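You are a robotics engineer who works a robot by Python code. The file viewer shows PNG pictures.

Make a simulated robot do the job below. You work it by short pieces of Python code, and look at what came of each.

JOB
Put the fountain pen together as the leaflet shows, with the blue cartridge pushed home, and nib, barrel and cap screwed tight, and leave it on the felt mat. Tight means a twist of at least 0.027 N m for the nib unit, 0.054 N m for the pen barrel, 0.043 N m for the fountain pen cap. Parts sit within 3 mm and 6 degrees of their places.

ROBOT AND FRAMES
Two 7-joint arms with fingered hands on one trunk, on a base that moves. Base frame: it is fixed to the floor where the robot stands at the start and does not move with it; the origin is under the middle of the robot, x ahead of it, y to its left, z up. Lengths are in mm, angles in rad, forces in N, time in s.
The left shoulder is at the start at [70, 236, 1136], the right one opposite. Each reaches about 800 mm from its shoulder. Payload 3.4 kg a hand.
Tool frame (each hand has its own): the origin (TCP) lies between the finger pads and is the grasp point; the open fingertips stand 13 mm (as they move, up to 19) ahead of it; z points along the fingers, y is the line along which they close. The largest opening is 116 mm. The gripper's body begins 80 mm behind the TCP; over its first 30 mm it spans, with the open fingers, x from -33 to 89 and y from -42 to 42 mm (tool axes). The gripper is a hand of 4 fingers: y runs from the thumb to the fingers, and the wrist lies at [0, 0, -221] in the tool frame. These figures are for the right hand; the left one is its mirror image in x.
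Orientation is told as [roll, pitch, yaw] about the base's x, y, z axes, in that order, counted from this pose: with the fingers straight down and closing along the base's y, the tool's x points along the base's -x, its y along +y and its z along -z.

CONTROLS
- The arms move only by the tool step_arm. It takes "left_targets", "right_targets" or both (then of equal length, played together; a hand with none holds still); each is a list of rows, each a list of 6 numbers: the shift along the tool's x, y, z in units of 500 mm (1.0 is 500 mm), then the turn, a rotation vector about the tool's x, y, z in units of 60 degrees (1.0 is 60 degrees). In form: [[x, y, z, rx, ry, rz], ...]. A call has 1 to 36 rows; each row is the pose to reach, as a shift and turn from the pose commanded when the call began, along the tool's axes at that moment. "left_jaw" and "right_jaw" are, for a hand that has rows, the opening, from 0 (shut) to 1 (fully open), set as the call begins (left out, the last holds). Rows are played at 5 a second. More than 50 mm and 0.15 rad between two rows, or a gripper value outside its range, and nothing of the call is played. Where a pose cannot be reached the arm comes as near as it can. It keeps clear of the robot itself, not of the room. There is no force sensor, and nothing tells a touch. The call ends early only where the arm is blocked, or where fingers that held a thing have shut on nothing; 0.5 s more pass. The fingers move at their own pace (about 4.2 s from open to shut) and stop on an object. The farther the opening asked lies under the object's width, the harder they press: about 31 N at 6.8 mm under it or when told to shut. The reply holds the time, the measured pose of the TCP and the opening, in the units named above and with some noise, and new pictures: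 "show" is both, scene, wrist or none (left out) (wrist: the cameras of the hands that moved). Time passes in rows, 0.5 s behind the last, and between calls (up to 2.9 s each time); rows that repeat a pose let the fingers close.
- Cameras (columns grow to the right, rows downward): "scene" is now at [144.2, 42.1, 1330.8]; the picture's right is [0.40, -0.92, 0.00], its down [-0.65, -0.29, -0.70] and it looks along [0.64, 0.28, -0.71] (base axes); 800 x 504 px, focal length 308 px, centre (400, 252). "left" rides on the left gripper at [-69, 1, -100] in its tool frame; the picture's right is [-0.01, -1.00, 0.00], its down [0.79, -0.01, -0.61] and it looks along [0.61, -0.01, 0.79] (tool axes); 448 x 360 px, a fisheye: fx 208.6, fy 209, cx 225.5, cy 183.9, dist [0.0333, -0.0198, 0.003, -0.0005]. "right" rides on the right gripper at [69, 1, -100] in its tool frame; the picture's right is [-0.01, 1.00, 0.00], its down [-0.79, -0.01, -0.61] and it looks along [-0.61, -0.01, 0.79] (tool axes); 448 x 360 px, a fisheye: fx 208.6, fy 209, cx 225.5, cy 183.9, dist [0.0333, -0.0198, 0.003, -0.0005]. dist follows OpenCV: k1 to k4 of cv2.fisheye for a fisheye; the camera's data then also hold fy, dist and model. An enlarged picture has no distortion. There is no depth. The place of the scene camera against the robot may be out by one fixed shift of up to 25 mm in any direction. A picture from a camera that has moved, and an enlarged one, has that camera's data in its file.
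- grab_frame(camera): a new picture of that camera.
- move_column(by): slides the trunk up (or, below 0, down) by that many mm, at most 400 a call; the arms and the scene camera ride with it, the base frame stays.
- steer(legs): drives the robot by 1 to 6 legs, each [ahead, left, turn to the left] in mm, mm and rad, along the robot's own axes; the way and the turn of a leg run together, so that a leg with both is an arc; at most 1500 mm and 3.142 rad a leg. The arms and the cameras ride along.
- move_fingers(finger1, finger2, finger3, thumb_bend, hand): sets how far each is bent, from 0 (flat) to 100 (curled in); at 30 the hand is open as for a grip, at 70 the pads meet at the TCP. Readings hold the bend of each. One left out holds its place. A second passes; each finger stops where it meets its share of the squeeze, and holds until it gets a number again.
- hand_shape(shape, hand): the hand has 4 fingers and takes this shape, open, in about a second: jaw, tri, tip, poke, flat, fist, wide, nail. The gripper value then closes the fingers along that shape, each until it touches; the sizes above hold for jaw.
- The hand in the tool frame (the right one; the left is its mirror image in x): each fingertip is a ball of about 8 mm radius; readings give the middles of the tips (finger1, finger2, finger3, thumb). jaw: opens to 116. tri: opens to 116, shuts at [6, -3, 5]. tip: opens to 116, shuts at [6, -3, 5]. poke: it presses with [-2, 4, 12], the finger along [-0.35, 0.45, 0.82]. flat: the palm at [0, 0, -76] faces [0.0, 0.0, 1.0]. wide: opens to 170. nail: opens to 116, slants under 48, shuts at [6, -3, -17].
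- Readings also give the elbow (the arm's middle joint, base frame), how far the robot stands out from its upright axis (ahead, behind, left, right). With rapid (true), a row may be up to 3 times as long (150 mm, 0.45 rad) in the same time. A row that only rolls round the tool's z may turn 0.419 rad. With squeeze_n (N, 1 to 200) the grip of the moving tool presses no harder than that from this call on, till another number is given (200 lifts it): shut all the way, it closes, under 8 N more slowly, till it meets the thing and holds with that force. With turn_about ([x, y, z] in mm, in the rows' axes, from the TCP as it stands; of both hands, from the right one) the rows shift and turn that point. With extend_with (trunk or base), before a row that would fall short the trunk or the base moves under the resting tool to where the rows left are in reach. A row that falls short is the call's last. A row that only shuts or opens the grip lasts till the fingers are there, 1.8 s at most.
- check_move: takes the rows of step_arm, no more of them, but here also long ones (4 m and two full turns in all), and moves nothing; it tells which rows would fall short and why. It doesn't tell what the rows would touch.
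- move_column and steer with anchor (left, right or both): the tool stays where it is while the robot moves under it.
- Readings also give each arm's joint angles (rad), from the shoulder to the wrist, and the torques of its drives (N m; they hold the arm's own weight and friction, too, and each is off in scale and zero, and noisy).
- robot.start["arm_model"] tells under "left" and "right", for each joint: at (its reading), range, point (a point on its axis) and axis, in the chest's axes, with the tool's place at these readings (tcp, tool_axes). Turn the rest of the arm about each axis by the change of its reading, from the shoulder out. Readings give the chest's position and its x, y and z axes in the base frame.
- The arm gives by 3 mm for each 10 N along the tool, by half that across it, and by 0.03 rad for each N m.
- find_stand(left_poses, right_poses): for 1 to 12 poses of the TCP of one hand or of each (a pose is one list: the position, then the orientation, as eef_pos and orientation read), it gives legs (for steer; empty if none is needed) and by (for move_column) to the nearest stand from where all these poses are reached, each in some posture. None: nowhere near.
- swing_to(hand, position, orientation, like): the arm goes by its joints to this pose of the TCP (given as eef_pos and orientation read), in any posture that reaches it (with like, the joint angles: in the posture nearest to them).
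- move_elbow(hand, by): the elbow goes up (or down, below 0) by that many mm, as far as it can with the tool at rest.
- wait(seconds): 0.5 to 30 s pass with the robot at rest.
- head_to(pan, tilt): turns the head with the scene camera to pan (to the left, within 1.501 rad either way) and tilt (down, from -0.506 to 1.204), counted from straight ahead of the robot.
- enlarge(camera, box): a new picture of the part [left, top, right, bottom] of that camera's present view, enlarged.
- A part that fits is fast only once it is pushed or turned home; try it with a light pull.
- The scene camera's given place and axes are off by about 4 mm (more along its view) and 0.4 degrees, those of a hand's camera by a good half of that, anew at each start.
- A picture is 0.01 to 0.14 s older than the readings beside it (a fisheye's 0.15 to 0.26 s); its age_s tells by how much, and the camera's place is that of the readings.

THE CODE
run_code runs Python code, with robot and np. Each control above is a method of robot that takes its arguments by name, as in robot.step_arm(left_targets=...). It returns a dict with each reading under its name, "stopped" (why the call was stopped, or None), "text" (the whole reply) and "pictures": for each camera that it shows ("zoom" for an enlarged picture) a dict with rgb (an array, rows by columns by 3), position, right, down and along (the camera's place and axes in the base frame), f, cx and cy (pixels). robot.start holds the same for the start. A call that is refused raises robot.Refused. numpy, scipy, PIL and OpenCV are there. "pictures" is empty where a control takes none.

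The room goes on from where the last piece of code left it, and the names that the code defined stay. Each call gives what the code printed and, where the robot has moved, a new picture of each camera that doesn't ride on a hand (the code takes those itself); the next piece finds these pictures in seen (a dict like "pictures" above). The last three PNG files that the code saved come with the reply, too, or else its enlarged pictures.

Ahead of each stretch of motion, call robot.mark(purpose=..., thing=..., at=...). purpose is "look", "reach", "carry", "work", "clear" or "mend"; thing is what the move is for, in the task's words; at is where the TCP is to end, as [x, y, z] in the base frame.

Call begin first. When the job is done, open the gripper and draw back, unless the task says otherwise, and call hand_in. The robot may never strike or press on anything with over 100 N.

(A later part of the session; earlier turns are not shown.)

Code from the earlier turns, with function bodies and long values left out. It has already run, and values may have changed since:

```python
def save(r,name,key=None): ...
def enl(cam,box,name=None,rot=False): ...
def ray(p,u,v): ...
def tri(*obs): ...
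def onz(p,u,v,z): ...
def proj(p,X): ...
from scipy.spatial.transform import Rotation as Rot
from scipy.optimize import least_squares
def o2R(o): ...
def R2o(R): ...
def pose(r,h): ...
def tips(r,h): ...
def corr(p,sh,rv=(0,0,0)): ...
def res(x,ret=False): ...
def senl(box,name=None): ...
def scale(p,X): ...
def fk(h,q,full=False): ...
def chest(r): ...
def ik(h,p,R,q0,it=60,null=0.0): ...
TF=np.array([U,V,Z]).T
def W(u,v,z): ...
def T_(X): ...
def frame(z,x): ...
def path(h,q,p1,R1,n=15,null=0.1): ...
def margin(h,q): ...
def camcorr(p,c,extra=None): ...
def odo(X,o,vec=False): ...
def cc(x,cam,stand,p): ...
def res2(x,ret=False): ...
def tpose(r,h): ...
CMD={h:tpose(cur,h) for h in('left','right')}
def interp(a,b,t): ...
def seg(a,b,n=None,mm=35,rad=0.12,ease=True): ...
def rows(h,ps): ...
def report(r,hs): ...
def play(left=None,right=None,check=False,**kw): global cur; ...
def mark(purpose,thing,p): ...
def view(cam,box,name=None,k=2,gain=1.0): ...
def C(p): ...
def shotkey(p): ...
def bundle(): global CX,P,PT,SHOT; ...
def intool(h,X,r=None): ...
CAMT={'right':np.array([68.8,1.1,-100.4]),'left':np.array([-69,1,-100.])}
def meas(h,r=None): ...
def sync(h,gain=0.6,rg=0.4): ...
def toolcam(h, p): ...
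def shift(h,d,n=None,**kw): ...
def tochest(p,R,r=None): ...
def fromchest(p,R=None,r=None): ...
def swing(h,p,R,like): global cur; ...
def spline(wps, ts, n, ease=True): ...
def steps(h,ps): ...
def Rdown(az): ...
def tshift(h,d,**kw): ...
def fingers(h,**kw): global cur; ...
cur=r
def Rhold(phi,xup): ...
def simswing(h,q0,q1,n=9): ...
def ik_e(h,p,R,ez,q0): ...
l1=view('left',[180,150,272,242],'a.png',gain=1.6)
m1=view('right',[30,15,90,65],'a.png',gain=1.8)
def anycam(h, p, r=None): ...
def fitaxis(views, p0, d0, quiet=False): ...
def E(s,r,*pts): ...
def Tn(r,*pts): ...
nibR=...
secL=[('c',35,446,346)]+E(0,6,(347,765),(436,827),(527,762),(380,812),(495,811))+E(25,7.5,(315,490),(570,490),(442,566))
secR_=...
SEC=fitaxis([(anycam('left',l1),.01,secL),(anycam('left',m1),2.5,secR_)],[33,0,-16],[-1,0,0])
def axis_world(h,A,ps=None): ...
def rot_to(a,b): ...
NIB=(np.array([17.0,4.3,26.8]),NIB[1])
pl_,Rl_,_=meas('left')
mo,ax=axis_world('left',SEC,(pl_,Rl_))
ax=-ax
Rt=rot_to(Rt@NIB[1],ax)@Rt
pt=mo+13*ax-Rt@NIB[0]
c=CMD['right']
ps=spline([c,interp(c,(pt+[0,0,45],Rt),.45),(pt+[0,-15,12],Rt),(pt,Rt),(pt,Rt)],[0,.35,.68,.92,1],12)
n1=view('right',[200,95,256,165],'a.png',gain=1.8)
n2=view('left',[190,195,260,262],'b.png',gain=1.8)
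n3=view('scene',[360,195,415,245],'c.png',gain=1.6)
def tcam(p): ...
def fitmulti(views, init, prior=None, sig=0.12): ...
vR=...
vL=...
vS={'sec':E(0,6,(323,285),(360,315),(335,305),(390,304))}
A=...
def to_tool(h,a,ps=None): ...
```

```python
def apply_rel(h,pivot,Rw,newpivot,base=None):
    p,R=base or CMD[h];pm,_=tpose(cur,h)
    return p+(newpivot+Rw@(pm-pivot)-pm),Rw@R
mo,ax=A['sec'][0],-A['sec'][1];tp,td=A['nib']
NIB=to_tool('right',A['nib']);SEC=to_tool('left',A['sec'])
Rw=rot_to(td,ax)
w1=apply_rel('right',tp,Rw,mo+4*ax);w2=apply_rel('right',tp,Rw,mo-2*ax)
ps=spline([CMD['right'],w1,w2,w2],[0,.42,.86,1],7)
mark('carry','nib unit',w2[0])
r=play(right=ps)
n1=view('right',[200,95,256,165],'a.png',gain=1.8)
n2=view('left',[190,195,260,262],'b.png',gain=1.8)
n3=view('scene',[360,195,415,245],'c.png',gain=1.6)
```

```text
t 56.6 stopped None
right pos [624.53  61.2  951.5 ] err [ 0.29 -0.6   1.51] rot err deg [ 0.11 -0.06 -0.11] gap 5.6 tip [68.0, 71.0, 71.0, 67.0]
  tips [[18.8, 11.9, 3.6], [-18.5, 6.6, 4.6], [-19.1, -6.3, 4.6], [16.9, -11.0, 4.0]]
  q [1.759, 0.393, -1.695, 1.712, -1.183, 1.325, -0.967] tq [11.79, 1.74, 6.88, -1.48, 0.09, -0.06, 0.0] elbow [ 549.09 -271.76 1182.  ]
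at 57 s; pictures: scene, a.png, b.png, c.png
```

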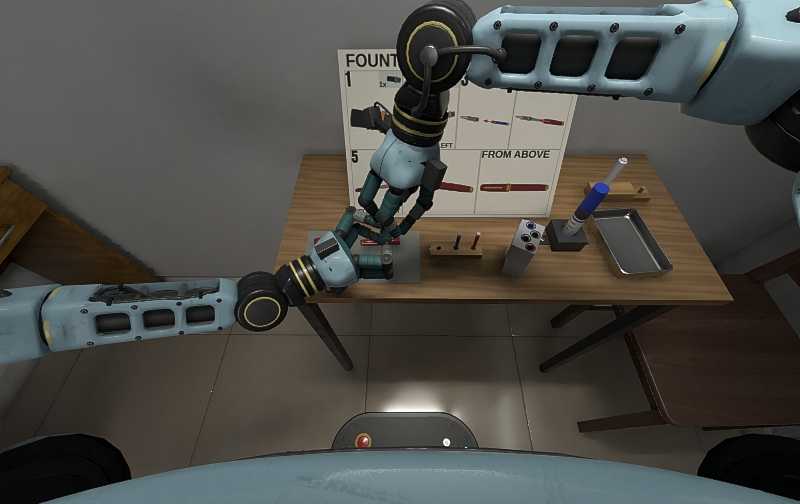

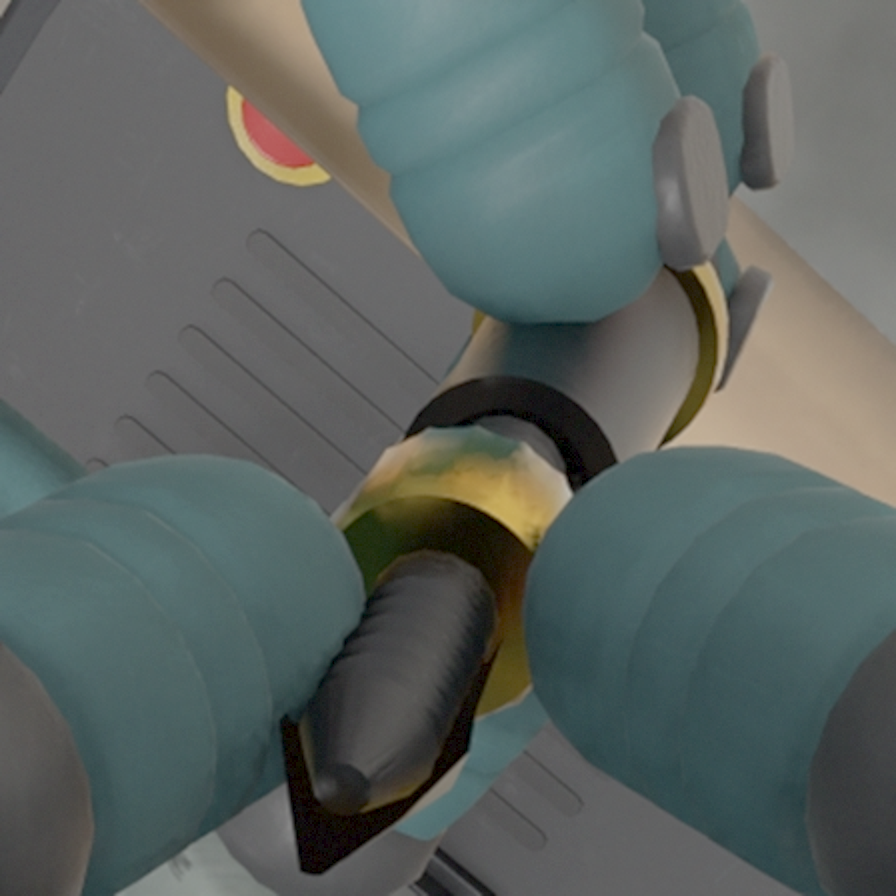

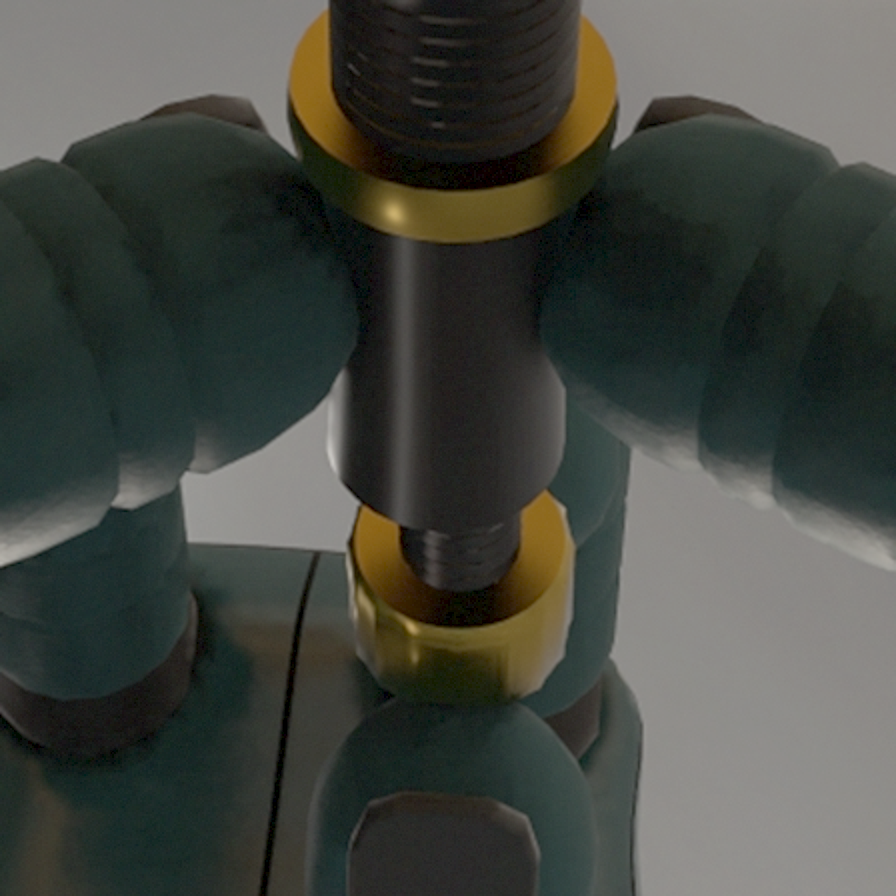

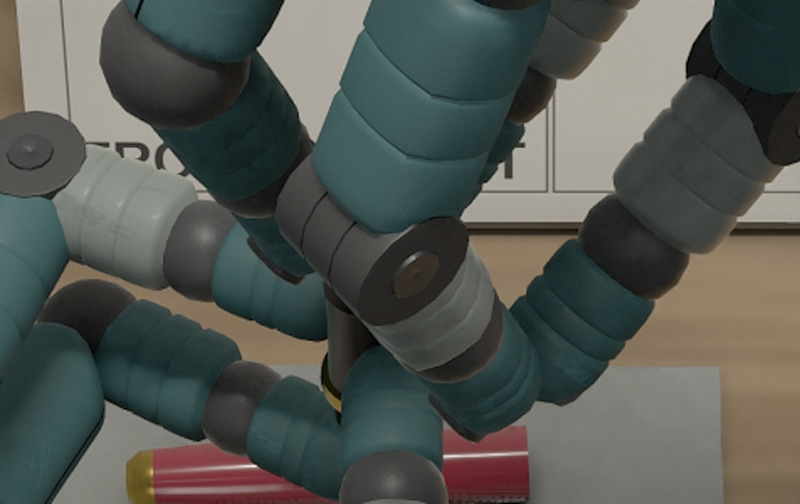

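```python
vR={'sec':E(0,6,(405,438),(440,395),(505,376),(570,397),(617,460)) +E(22,7.5,(719,350),(705,402),(700,290),(473,318))+Tn(6,(450,378),(650,455)),
    'nib':E(18,6,(343,532),(380,504),(430,496),(480,509),(529,551),(530,686),(480,715))+E(10,6.05,(386,449),(430,428),(480,426),(523,441),(563,473))}
vL={'sec':E(0,6,(329,440),(565,445),(447,531),(375,510),(525,508))+E(25,7.5,(289,85),(619,88),(452,192)),
    'nib':[('a',460,545)]+E(10,5.9,(353,545),(567,545),(460,627),(390,607),(530,607))+E(18,6,(354,640),(566,640),(385,690),(540,687))}
A=fitmulti([(tcam(n1),1.5,vR),(tcam(n2),1.5,vL)],{'sec':axis_world('left',SEC),'nib':axis_world('right',NIB)},{'sec':(5,.006),'nib':(5,.02)})
print(to_tool('right',A['nib']),to_tool('left',A['sec']))
```

```text
cost 17.4 n 57 shifts [ 0.15 -0.38  0.68 -0.18  0.36 -0.5 ]
sec [637.03  73.83 926.75] [-0.009, 0.013, -1.0] sd ang [0.23 0.23]
nib [637.81  74.27 925.19] [-0.01, -0.028, 1.0] sd ang [0.79 0.79]
axial 1.56 lateral [ 0.79  0.42 -0.  ] sd [0.23 0.23 0.28] angle 1.37
(array([18.3 ,  5.24, 26.02]), array([-0.02, -0.26, -0.97])) (array([ 30.45,   0.62, -13.77]), array([-1.  ,  0.  , -0.02]))
at 57 s; pictures: none, as the robot has not moved
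```

```python
ps=shift('right',[-0.7,-0.4,-1.0],n=1);ps.append((ps[0][0]-1.5*ax,ps[0][1]));ps.append((ps[0][0]-3.0*ax,ps[0][1]))
mark('work','nib unit',ps[-1][0])
r=play(right=ps+ps[-1:])
n1=view('right',[200,95,256,165],'a.png',gain=1.8)
n2=view('left',[190,195,260,262],'b.png',gain=1.8)
print(r['left_joint torques'])
```

```text
t 57.6 stopped None
right pos [624.3   60.63 946.2 ] err [ 0.78 -0.81  0.21] rot err deg [ 0.11 -0.06 -0.11] gap 5.6 tip [68.0, 71.0, 71.0, 67.0]
  tips [[18.8, 11.9, 3.6], [-18.5, 6.6, 4.6], [-19.1, -6.3, 4.6], [16.9, -11.0, 4.0]]
  q [1.752, 0.396, -1.7, 1.719, -1.192, 1.316, -0.965] tq [11.21, 2.25, 6.31, -1.52, 0.05, -0.18, 0.0] elbow [ 551.36 -271.25 1180.  ]
[9.29, 2.41, 6.4, 3.32, -0.35, 0.72, -0.06]
at 58 s; pictures: scene, a.png, b.png
```

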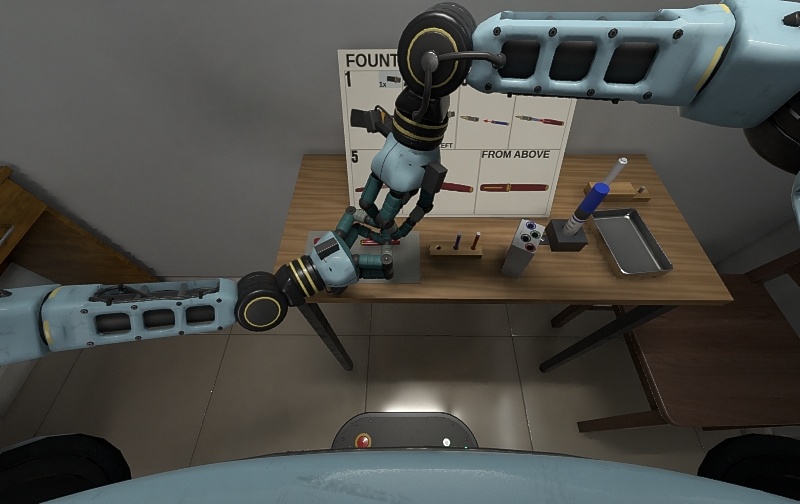

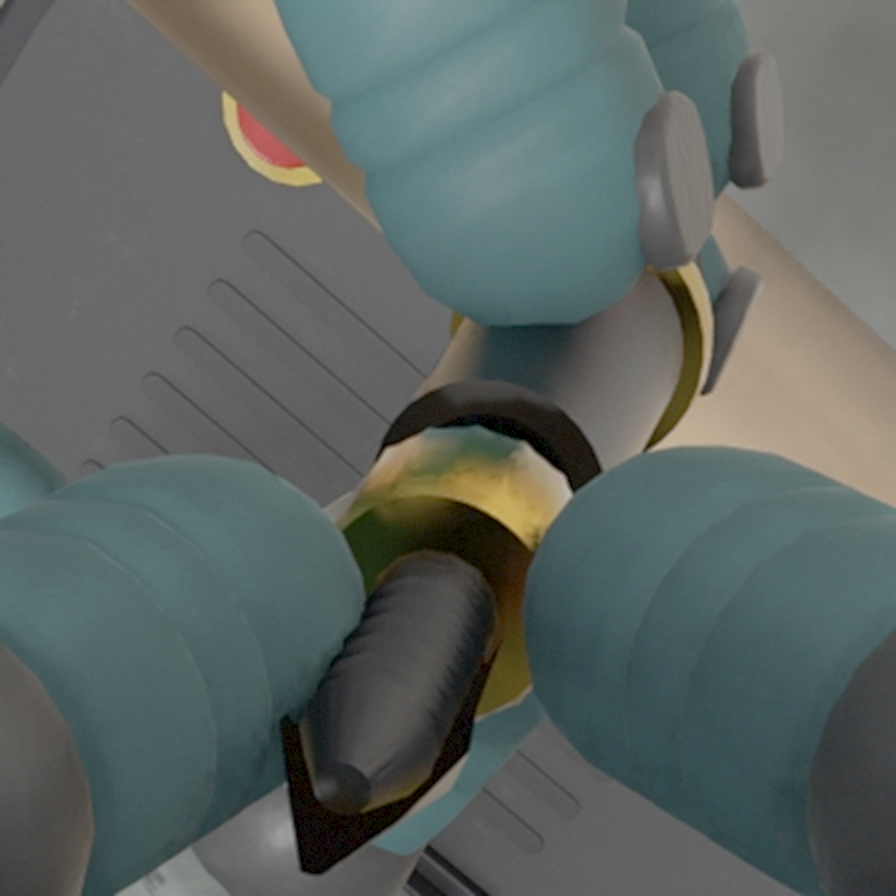

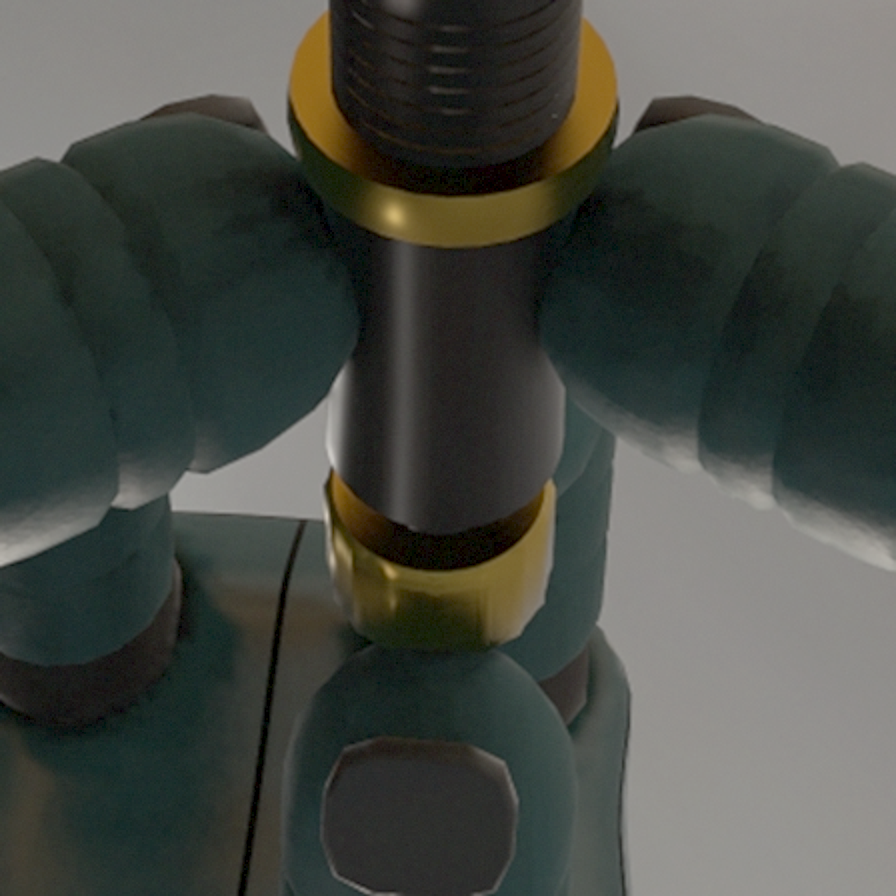

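```python
vR={'sec':E(0,6,(382,449),(420,398),(485,379),(550,401),(602,468)) +E(22,7.5,(702,350),(688,402),(683,290),(452,318)),
    'nib':E(18,6,(343,532),(380,504),(430,496),(480,509),(529,551),(530,686),(480,715))+E(10,6.05,(386,449),(430,428),(480,426),(523,441),(563,473))}
vL={'sec':E(0,6,(329,440),(565,445),(447,531),(375,510),(525,508))+E(25,7.5,(289,88),(619,91),(452,196)),
    'nib':E(10,5.9,(331,488),(548,490),(440,571),(370,550),(510,550))+E(18,6,(330,580),(548,590),(365,636),(520,633))}
A=fitmulti([(tcam(n1),1.5,vR),(tcam(n2),1.5,vL)],{'sec':axis_world('left',SEC),'nib':axis_world('right',NIB)},{'sec':(5,.01),'nib':(5,.02)})
print(to_tool('right',A['nib']),to_tool('left',A['sec']))
SEC=to_tool('left',A['sec'])
PIN=np.array([18.8,0.3,4.0]);SAX=PIN-np.array([0,0.3,-221]);SAX/=np.linalg.norm(SAX)
def Rturn(az,ax):
    R=Rdown(az);R=rot_to(R@SAX,np.array([0,0,-1.]))@R;return rot_to(np.array([0,0,1.]),ax)@R
def turnpose(c,az,ax): 
    R=Rturn(az,ax);return c-R@PIN,R
# the section's axis as seen in the right tool frame, carried to the commanded frame
tcR=tcam(n1)
mo_t=toolcam('right',n1)['position']+tpose(cur,'right')[1].T@(A['sec'][0]-tcR['position']);print('mouth in tool',mo_t)
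ax=-A['sec'][1];moC=CMD['right'][0]+CMD['right'][1]@mo_t
pin0=CMD['right'][0]+CMD['right'][1]@PIN;d=pin0-moC;print('pinch above mouth',d@ax,'off axis',d-(d@ax)*ax)
c1=moC+12.5*ax;AZ=140
end=turnpose(c1,AZ,ax);n=16;ps=[CMD['right']]*2
for t in np.linspace(0,1,n+1)[1:]:
    e=0.6*t+0.4*(3*t*t-2*t**3);az=38+e*(AZ-38)
    R=Rot.from_rotvec(max(0,1-2*t)*Rot.from_matrix(CMD['right'][1]@Rturn(38,ax).T).as_rotvec()).as_matrix()@Rturn(az,ax)
    ps.append((pin0+e*(c1-pin0)-R@PIN,R))
print(steps('right',ps));play(right=ps,check=True)
q=cur['right_joint angles']
for p_,R_ in ps: q,e=ik('right',*tochest(p_,R_),q)
print(q,e)
```

```text
cost 21.3 n 54 shifts [ 0.37 -0.74  1.42 -0.35  0.73 -1.15]
sec [637.02  73.88 926.31] [-0.014, 0.018, -1.0] sd ang [0.28 0.3 ]
nib [637.06  73.44 920.61] [-0.02, -0.03, 0.999] sd ang [0.81 0.83]
axial 5.69 lateral [ 0.12 -0.54 -0.01] sd [0.27 0.25 0.31] angle 2.05
(array([17.73,  4.93, 25.36]), array([-0.03, -0.26, -0.96])) (array([ 30.01,   0.53, -13.88]), array([-1.  ,  0.  , -0.02]))
mouth in tool [17.43  3.38 20.  ]
pinch above mouth 16.26144798421572 off axis [ 1.67 -0.04 -0.02]
(np.float64(2.3), 0.138)
every row is in reach
right fingertips at the last pose, as now bent (base frame): [[609.0, 222.0, 938.0], [640.0, 199.0, 939.0], [635.0, 188.0, 939.0], [600.0, 201.0, 938.0]]
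[ 1.77  0.21 -1.69  1.63 -1.44  1.51 -2.61] 8.147661950487425e-07
at 58 s; pictures: scene
```

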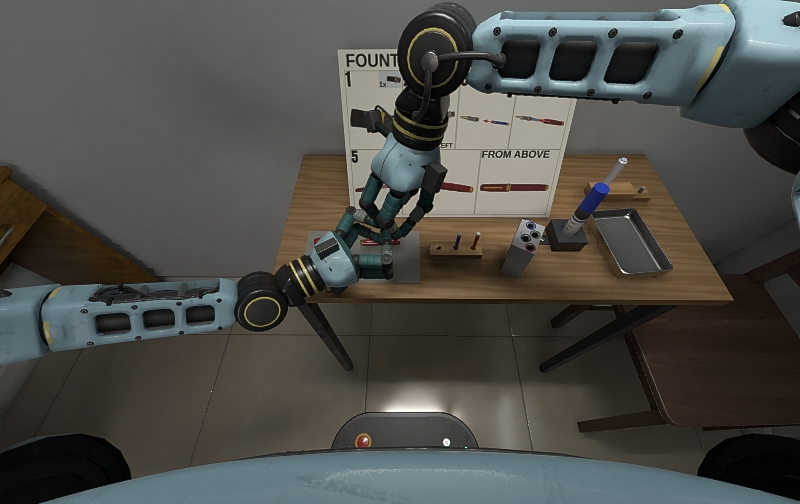

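```python
mark('reach','nib unit',ps[-1][0])
r=play(right=ps+ps[-1:],right_jaw=19/116)
n1=view('right',[190,95,266,170],'a.png',gain=1.8)
n2=view('left',[190,195,260,262],'b.png',gain=1.8)
n3=view('scene',[360,195,415,245],'c.png',gain=1.6)
```

```text
t 62.4 stopped None
right pos [648.34  60.85 944.4 ] err [-1.75 -0.79  0.82] rot err deg [-0.09 -0.07  0.45] gap 18.8 tip [63.0, 63.0, 64.0, 64.0]
  tips [[19.1, 17.3, 5.6], [-19.9, 16.7, 5.0], [-19.2, -16.7, 3.3], [17.7, -18.5, 4.9]]
  q [1.765, 0.222, -1.682, 1.646, -1.447, 1.517, -2.606] tq [11.39, 2.2, 6.09, -1.51, -0.18, -0.03, 0.03] elbow [ 558.95 -227.55 1184.2 ]
at 62 s; pictures: scene, a.png, b.png, c.png
```

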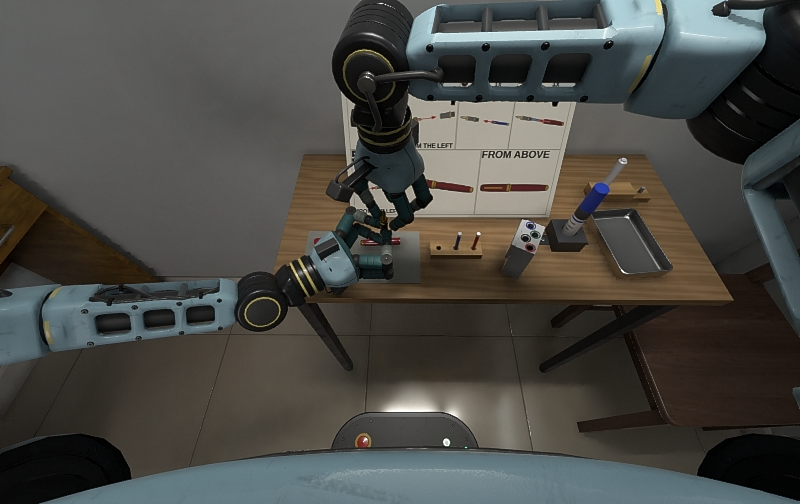

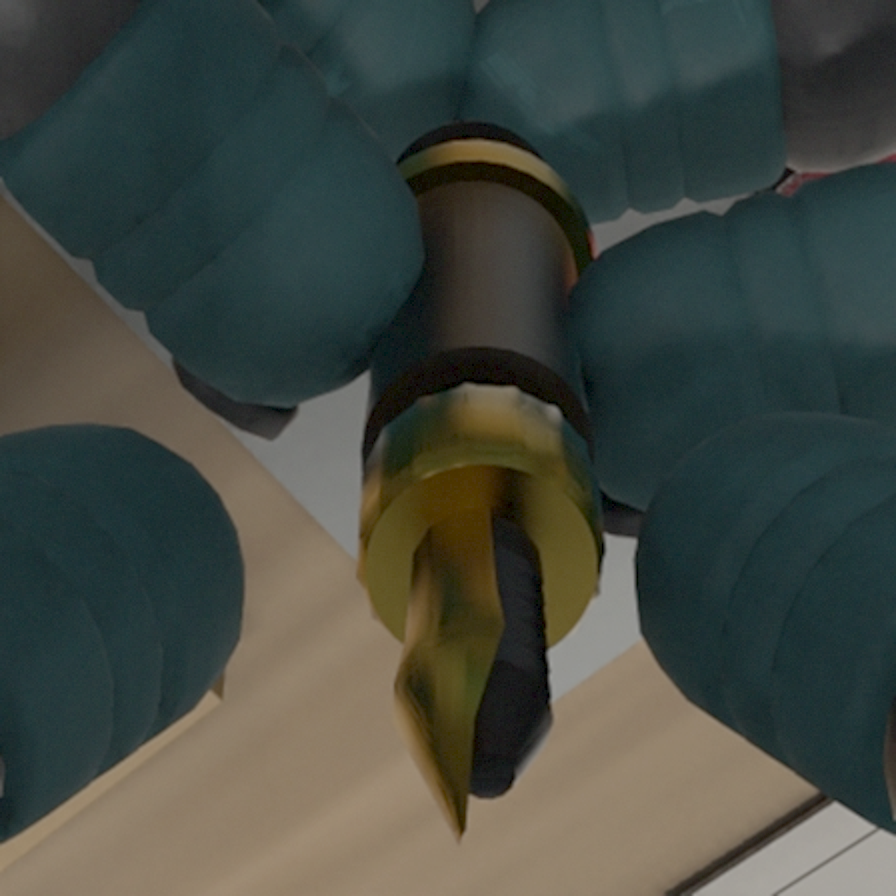

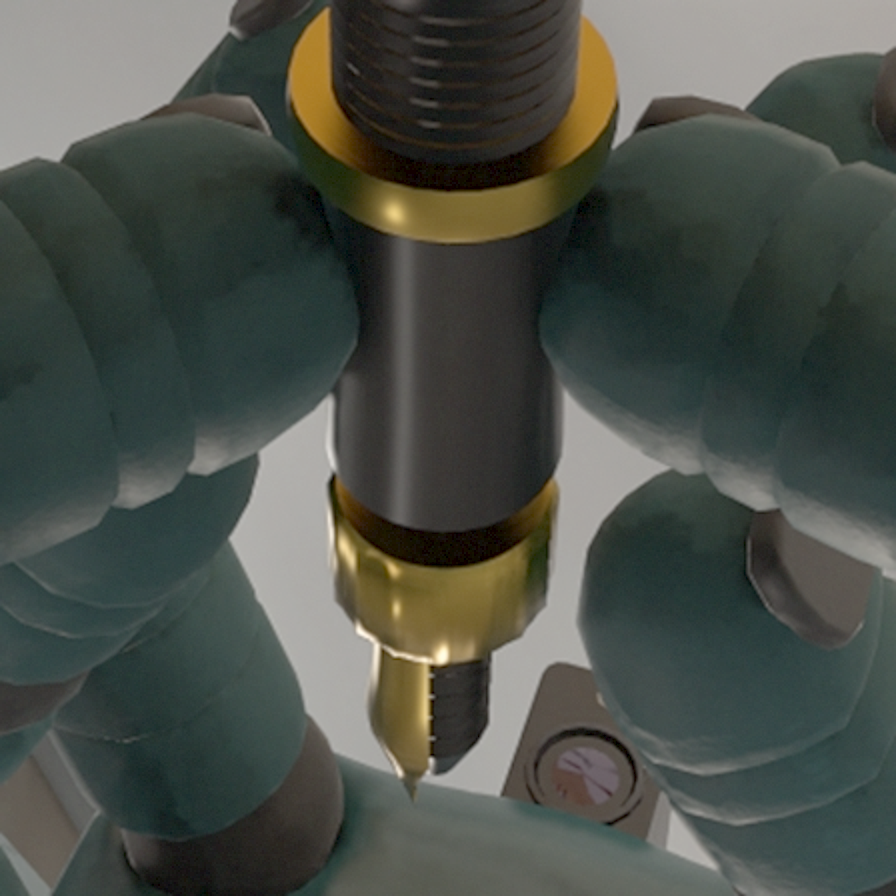

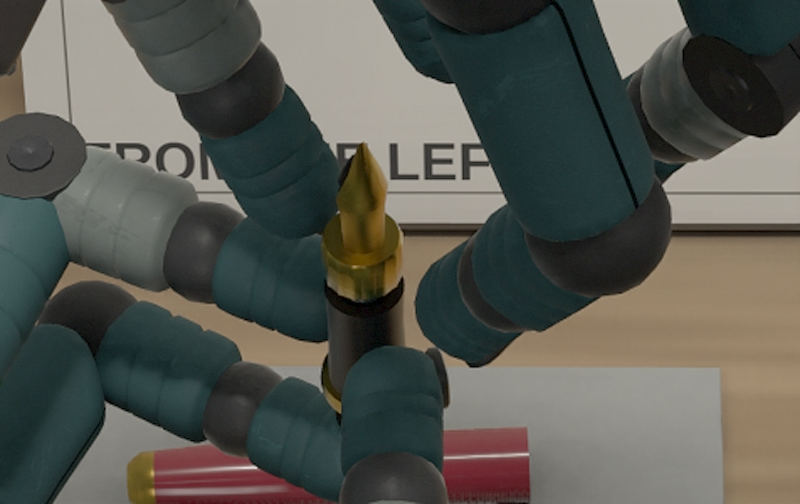

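```python
cR_,cL_,cS_=tcam(n1),tcam(n2),tcam(n3)
top,e=tri((cR_,481,564),(cS_,362,239),(cL_,441,583));print(top,e)
def reldisp(X,*vs):
    # displacement of a second point from X, from pixel differences only
    def f(d): return np.concatenate([(proj(c,X+d)-proj(c,X)-np.array(b)+np.array(a))*scale(c,X) for c,a,b in vs])
    s=least_squares(f,np.zeros(3));return s.x,s.fun
print(8.2/scale(cR_,top),8.2/scale(cS_,top),8.2/scale(cL_,top))
d1,f1_=reldisp(top,(cR_,(481,564),(806,574)),(cS_,(362,239),(286,183)),(cL_,(441,583),(722,612)));print(d1,f1_)
d2,f2_=reldisp(top,(cR_,(481,564),(74,586)),(cS_,(362,239),(468,302)));print(d2,f2_)
mid=(d1+d2)/2;print('pinch - collar top',mid,tpose(cur,'right')[1].T@mid)
tc=toolcam('right',n1)
for z in (4,5,6,7): print(z,onz(tc,481,564,z),np.linalg.norm(onz(tc,358,555,z)-onz(tc,604,555,z)))
print(onz(tc,440,580,4.3))
```

```text
[636.41  74.4  938.18] [0.69, 0.71, 0.07]
165.06466324577377 55.18286396090256 152.38327017122518
[11.31 11.33 -1.21] [-0.51  0.02  0.58  0.31  0.92  0.57]
[-12.44 -15.92   0.81] [ 0.    0.07 -0.04  0.06]
pinch - collar top [-0.56 -2.3  -0.2 ] [-1.02 -2.13  0.26]
4 [20.01  2.45  4.  ] 12.00483529416334
5 [19.53  2.47  5.  ] 12.120425396192726
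6 [19.06  2.5   6.  ] 12.236015498222113
7 [18.59  2.53  7.  ] 12.351605600251496
[19.04  0.44  4.3 ]
at 62 s; pictures: none, as the robot has not moved
```

```python
ps=tshift('right',[0.7,2.0,1.6],n=1)
r=play(right=ps*2)
r=play(right=[CMD['right']],right_jaw=0,squeeze_n=6)
def look3():
    global n1,n2,n3
    n1=view('right',[190,95,266,170],'a.png',gain=1.8)
    n2=view('left',[190,195,260,262],'b.png',gain=1.8)
    n3=view('scene',[360,195,415,245],'c.png',gain=1.6)
look3()
```

```text
t 63.0 stopped None
right pos [650.32  62.36 943.3 ] err [-0.6  -1.21  1.35] rot err deg [-0.1   0.01  0.39] gap 18.8 tip [63.0, 63.0, 64.0, 64.0]
  tips [[19.1, 17.3, 5.6], [-19.9, 16.7, 5.0], [-19.2, -16.7, 3.3], [17.7, -18.5, 4.9]]
  q [1.759, 0.213, -1.684, 1.637, -1.449, 1.513, -2.608] tq [11.41, 1.36, 6.42, -2.37, -0.17, 0.0, 0.06] elbow [ 560.29 -224.78 1183.9 ]
t 64.4 stopped None
right pos [650.3   62.26 943.2 ] err [-0.63 -1.31  1.25] rot err deg [ 0.04 -0.1   0.34] gap 4.1 tip [67.0, 72.0, 71.0, 68.0]
  tips [[19.2, 12.4, 4.7], [-19.1, 4.9, 4.4], [-18.2, -7.3, 3.8], [18.1, -10.9, 4.9]]
  q [1.759, 0.215, -1.684, 1.637, -1.449, 1.513, -2.608] tq [11.7, 1.54, 6.89, -1.7, -0.1, 0.06, 0.06] elbow [ 560.29 -224.78 1183.9 ]
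at 64 s; pictures: scene, a.png, b.png, c.png
```

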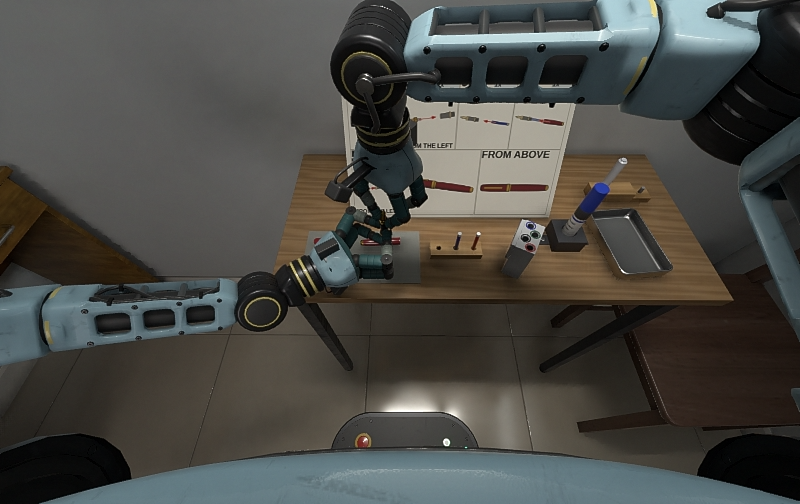

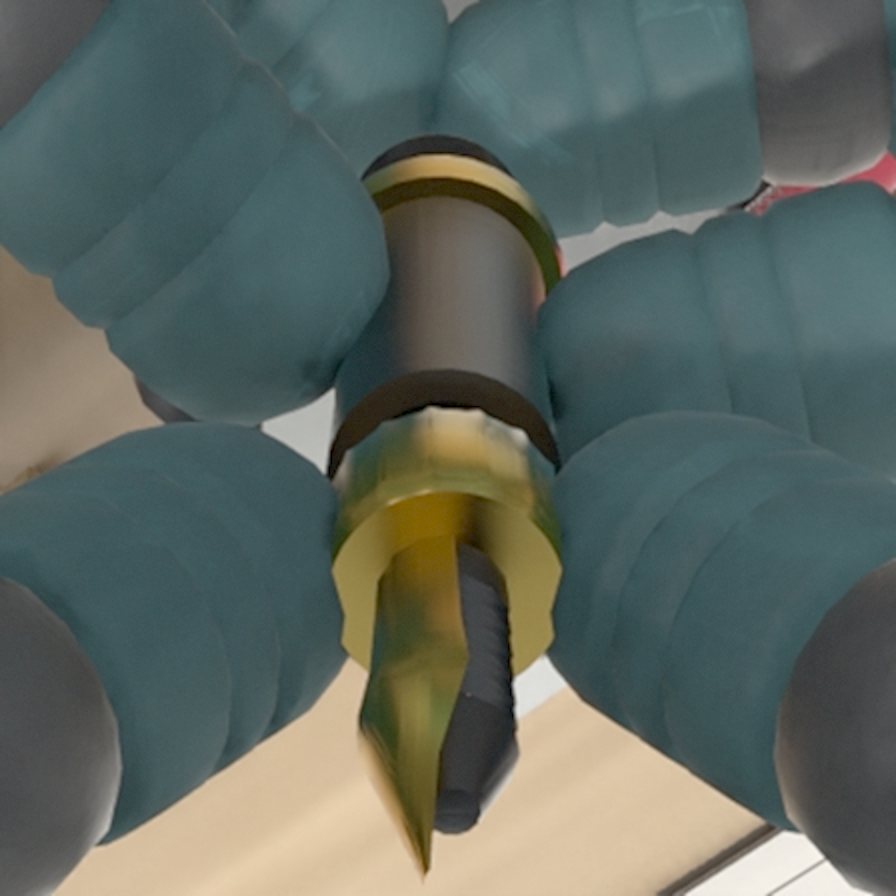

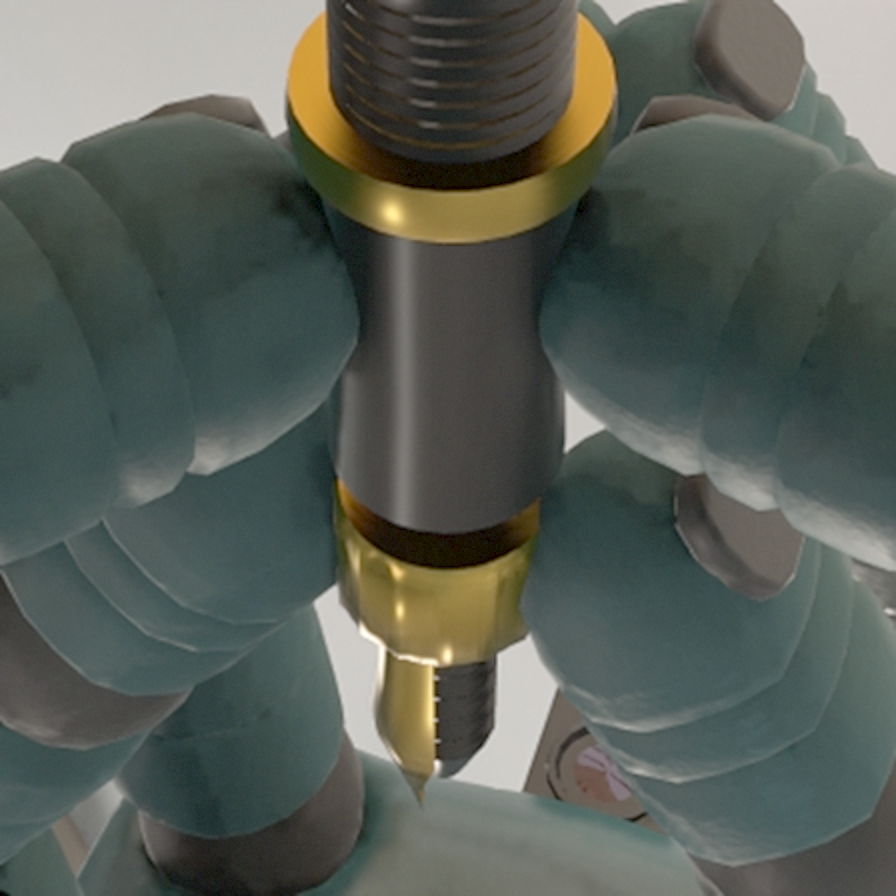

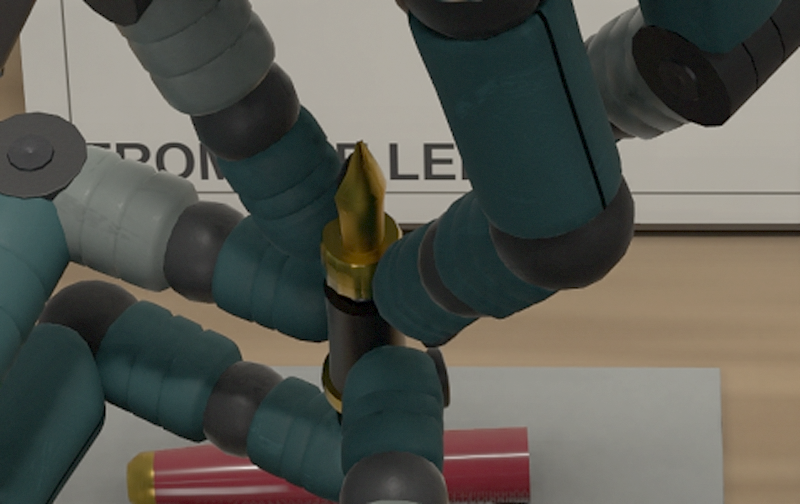

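```python
def screw(deg,dz,pin=None,lat=(0,0,0),step=0.135,axis=None,hold=1):
    a=ax if axis is None else axis;pin=PIN if pin is None else pin
    p,R=CMD['right'];c=p+R@pin;n=int(np.ceil(abs(np.radians(deg))/step));out=[]
    for t in np.linspace(0,1,n+1)[1:]:
        Rn=Rot.from_rotvec(-a*np.radians(deg)*t).as_matrix()@R
        out.append((c-dz*t*a+np.array(lat)*min(1,3*t)-Rn@pin,Rn))
    return out+out[-1:]*hold
PIN=np.array([18.7,0.5,4.0])
ps=screw(90,1.0);mark('work','nib unit',ps[-1][0])
r=play(right=ps);print(r['left_joint torques']);look3()
```

```text
t 67.3 stopped None
right pos [626.28  61.21 942.3 ] err [ 1.21 -0.82  1.03] rot err deg [ 0.05 -0.29 -0.07] gap 4.2 tip [67.0, 72.0, 71.0, 68.0]
  tips [[19.2, 12.4, 4.7], [-19.1, 4.9, 4.4], [-18.2, -7.3, 3.8], [18.1, -10.9, 4.9]]
  q [1.833, 0.206, -1.759, 1.641, -1.271, 1.477, -1.056] tq [11.42, 1.63, 6.14, -2.64, -0.29, -0.04, 0.13] elbow [ 555.47 -222.97 1202.3 ]
[9.99, 1.69, 6.67, 3.92, -0.39, 0.72, -0.13]
at 67 s; pictures: scene, a.png, b.png, c.png
```

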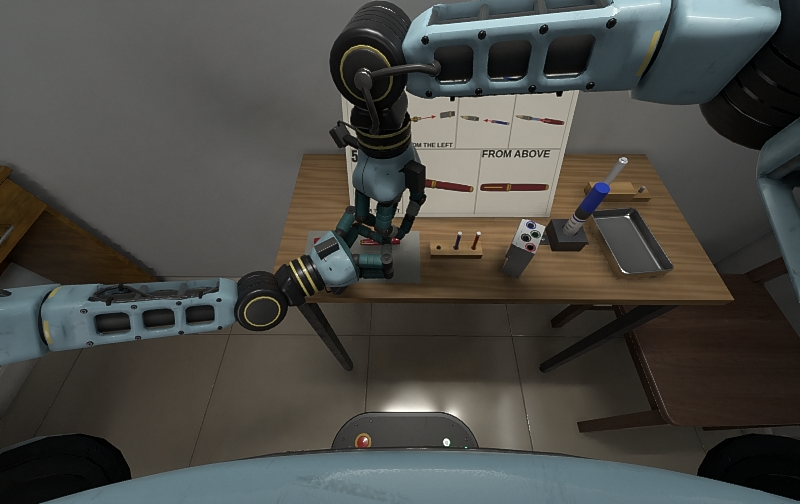

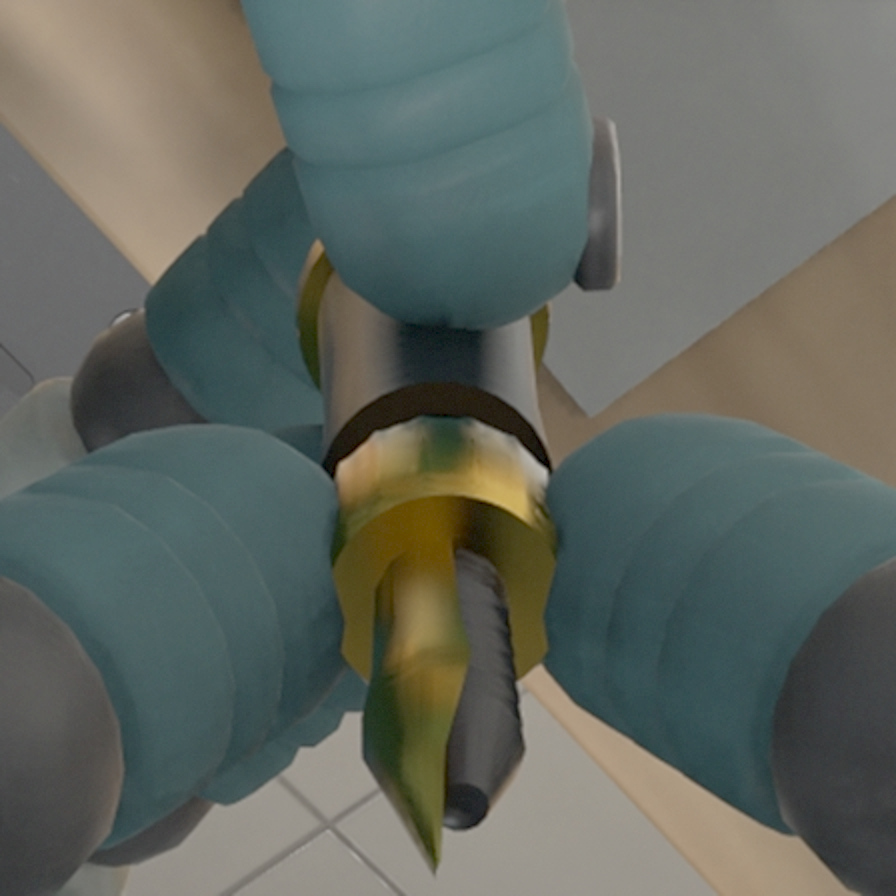

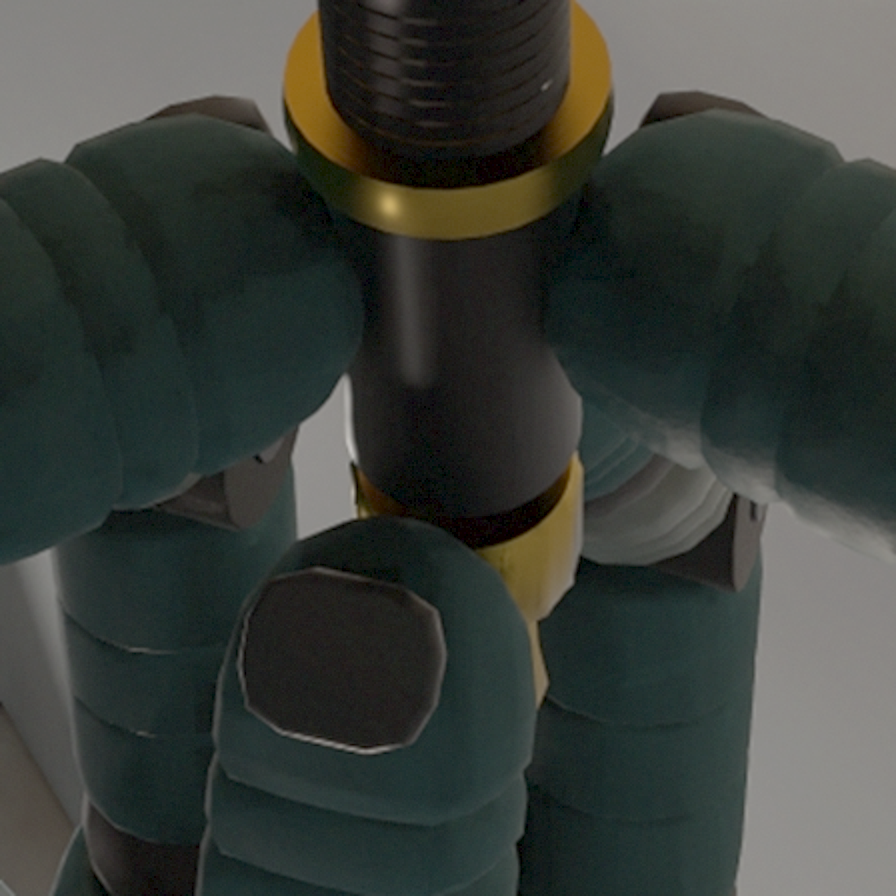

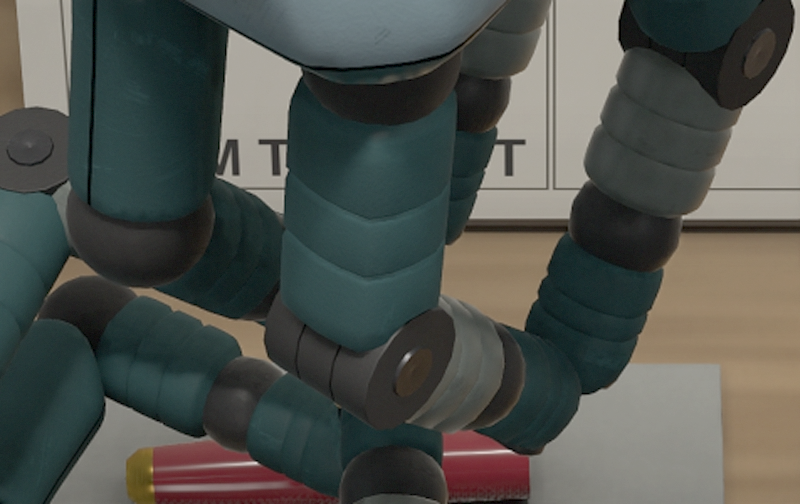

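```python
ps=screw(110,0.6,lat=(-1.4,-0.3,0));mark('work','nib unit',ps[-1][0])
r=play(right=ps);print(r['left_joint torques']);look3()
```

```text
t 70.9 stopped None
right pos [626.08  91.7  942.2 ] err [-1.01  0.16  1.02] rot err deg [ 0.09 -0.18 -0.13] gap 4.2 tip [67.0, 72.0, 71.0, 67.0]
  tips [[19.2, 12.4, 4.7], [-19.1, 4.9, 4.4], [-18.2, -7.3, 3.8], [18.1, -10.9, 4.9]]
  q [1.969, 0.168, -1.906, 1.644, -1.112, 1.216, 0.813] tq [11.5, 2.89, 5.48, -2.74, -0.05, -0.01, 0.07] elbow [ 550.27 -214.22 1234.6 ]
[10.2, 1.93, 6.8, 3.47, -0.3, 0.77, -0.04]
at 71 s; pictures: scene, a.png, b.png, c.png
```

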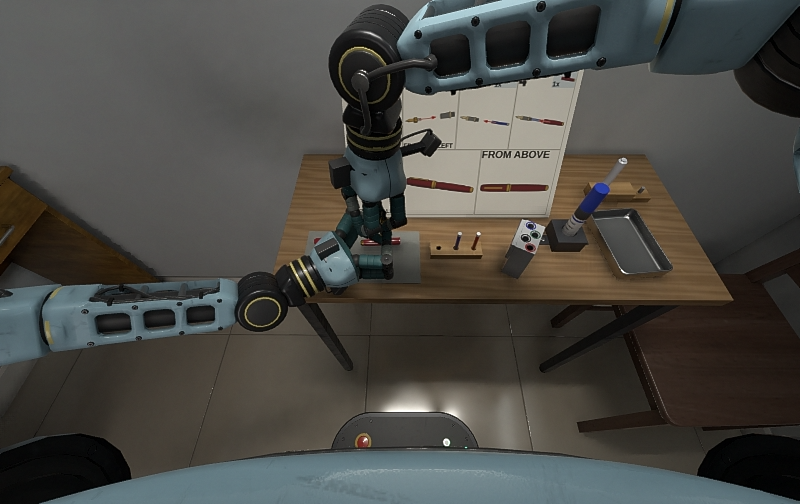

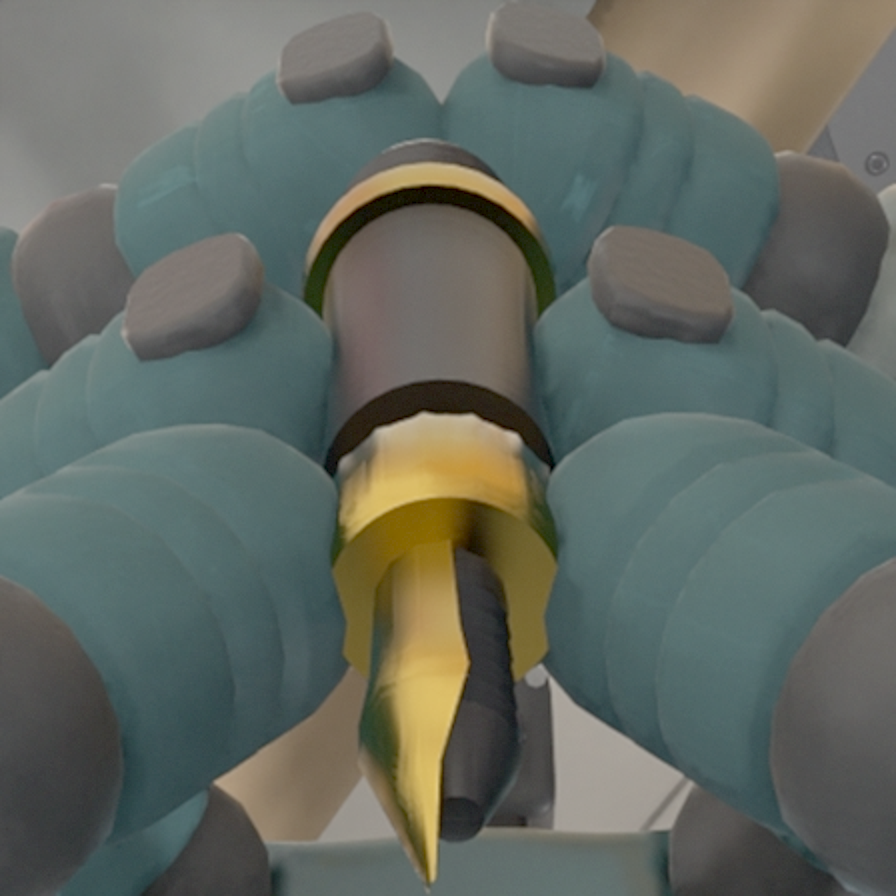

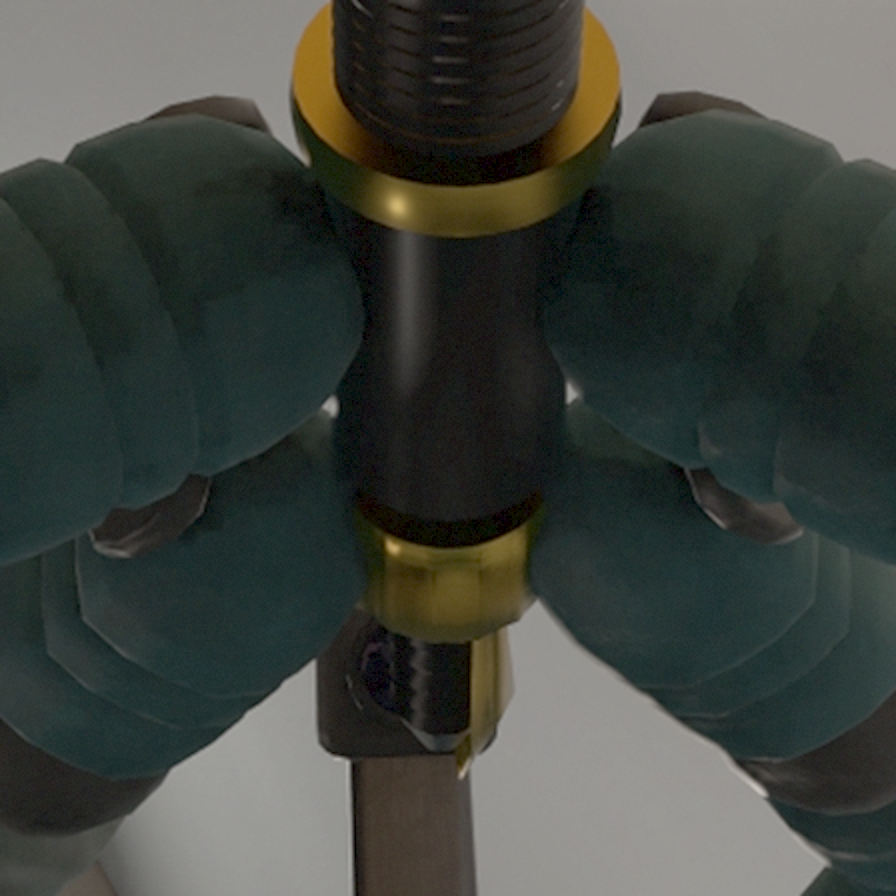

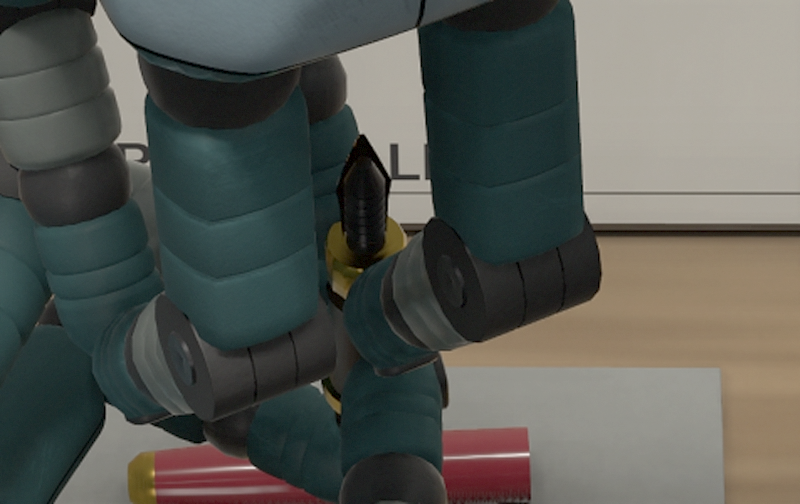

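```python
ps=screw(116,0.2,lat=(0.3,0,0));play(right=ps,check=True);mark('work','nib unit',ps[-1][0])
r=play(right=ps);print(r['left_joint torques']);look3()
```

```text
every row is in reach
right fingertips at the last pose, as now bent (base frame): [[600.0, 224.0, 934.0], [639.0, 228.0, 938.0], [642.0, 216.0, 937.0], [608.0, 202.0, 934.0]]
t 74.4 stopped None
right pos [653.54  77.11 940.4 ] err [-0.85  0.88  0.07] rot err deg [ 0.22 -0.15 -0.16] gap 4.3 tip [67.0, 72.0, 71.0, 67.0]
  tips [[19.2, 12.4, 4.7], [-19.1, 4.9, 4.4], [-18.2, -7.3, 3.8], [18.1, -10.9, 4.9]]
  q [2.241, 0.03, -2.192, 1.651, -0.908, 1.005, 2.744] tq [10.29, 3.12, 4.28, -3.59, 0.13, 0.19, 0.08] elbow [ 516.57 -179.97 1294.6 ]
[10.85, 2.15, 7.63, 3.54, -0.31, 1.01, 0.0]
at 74 s; pictures: scene, a.png, b.png, c.png
```

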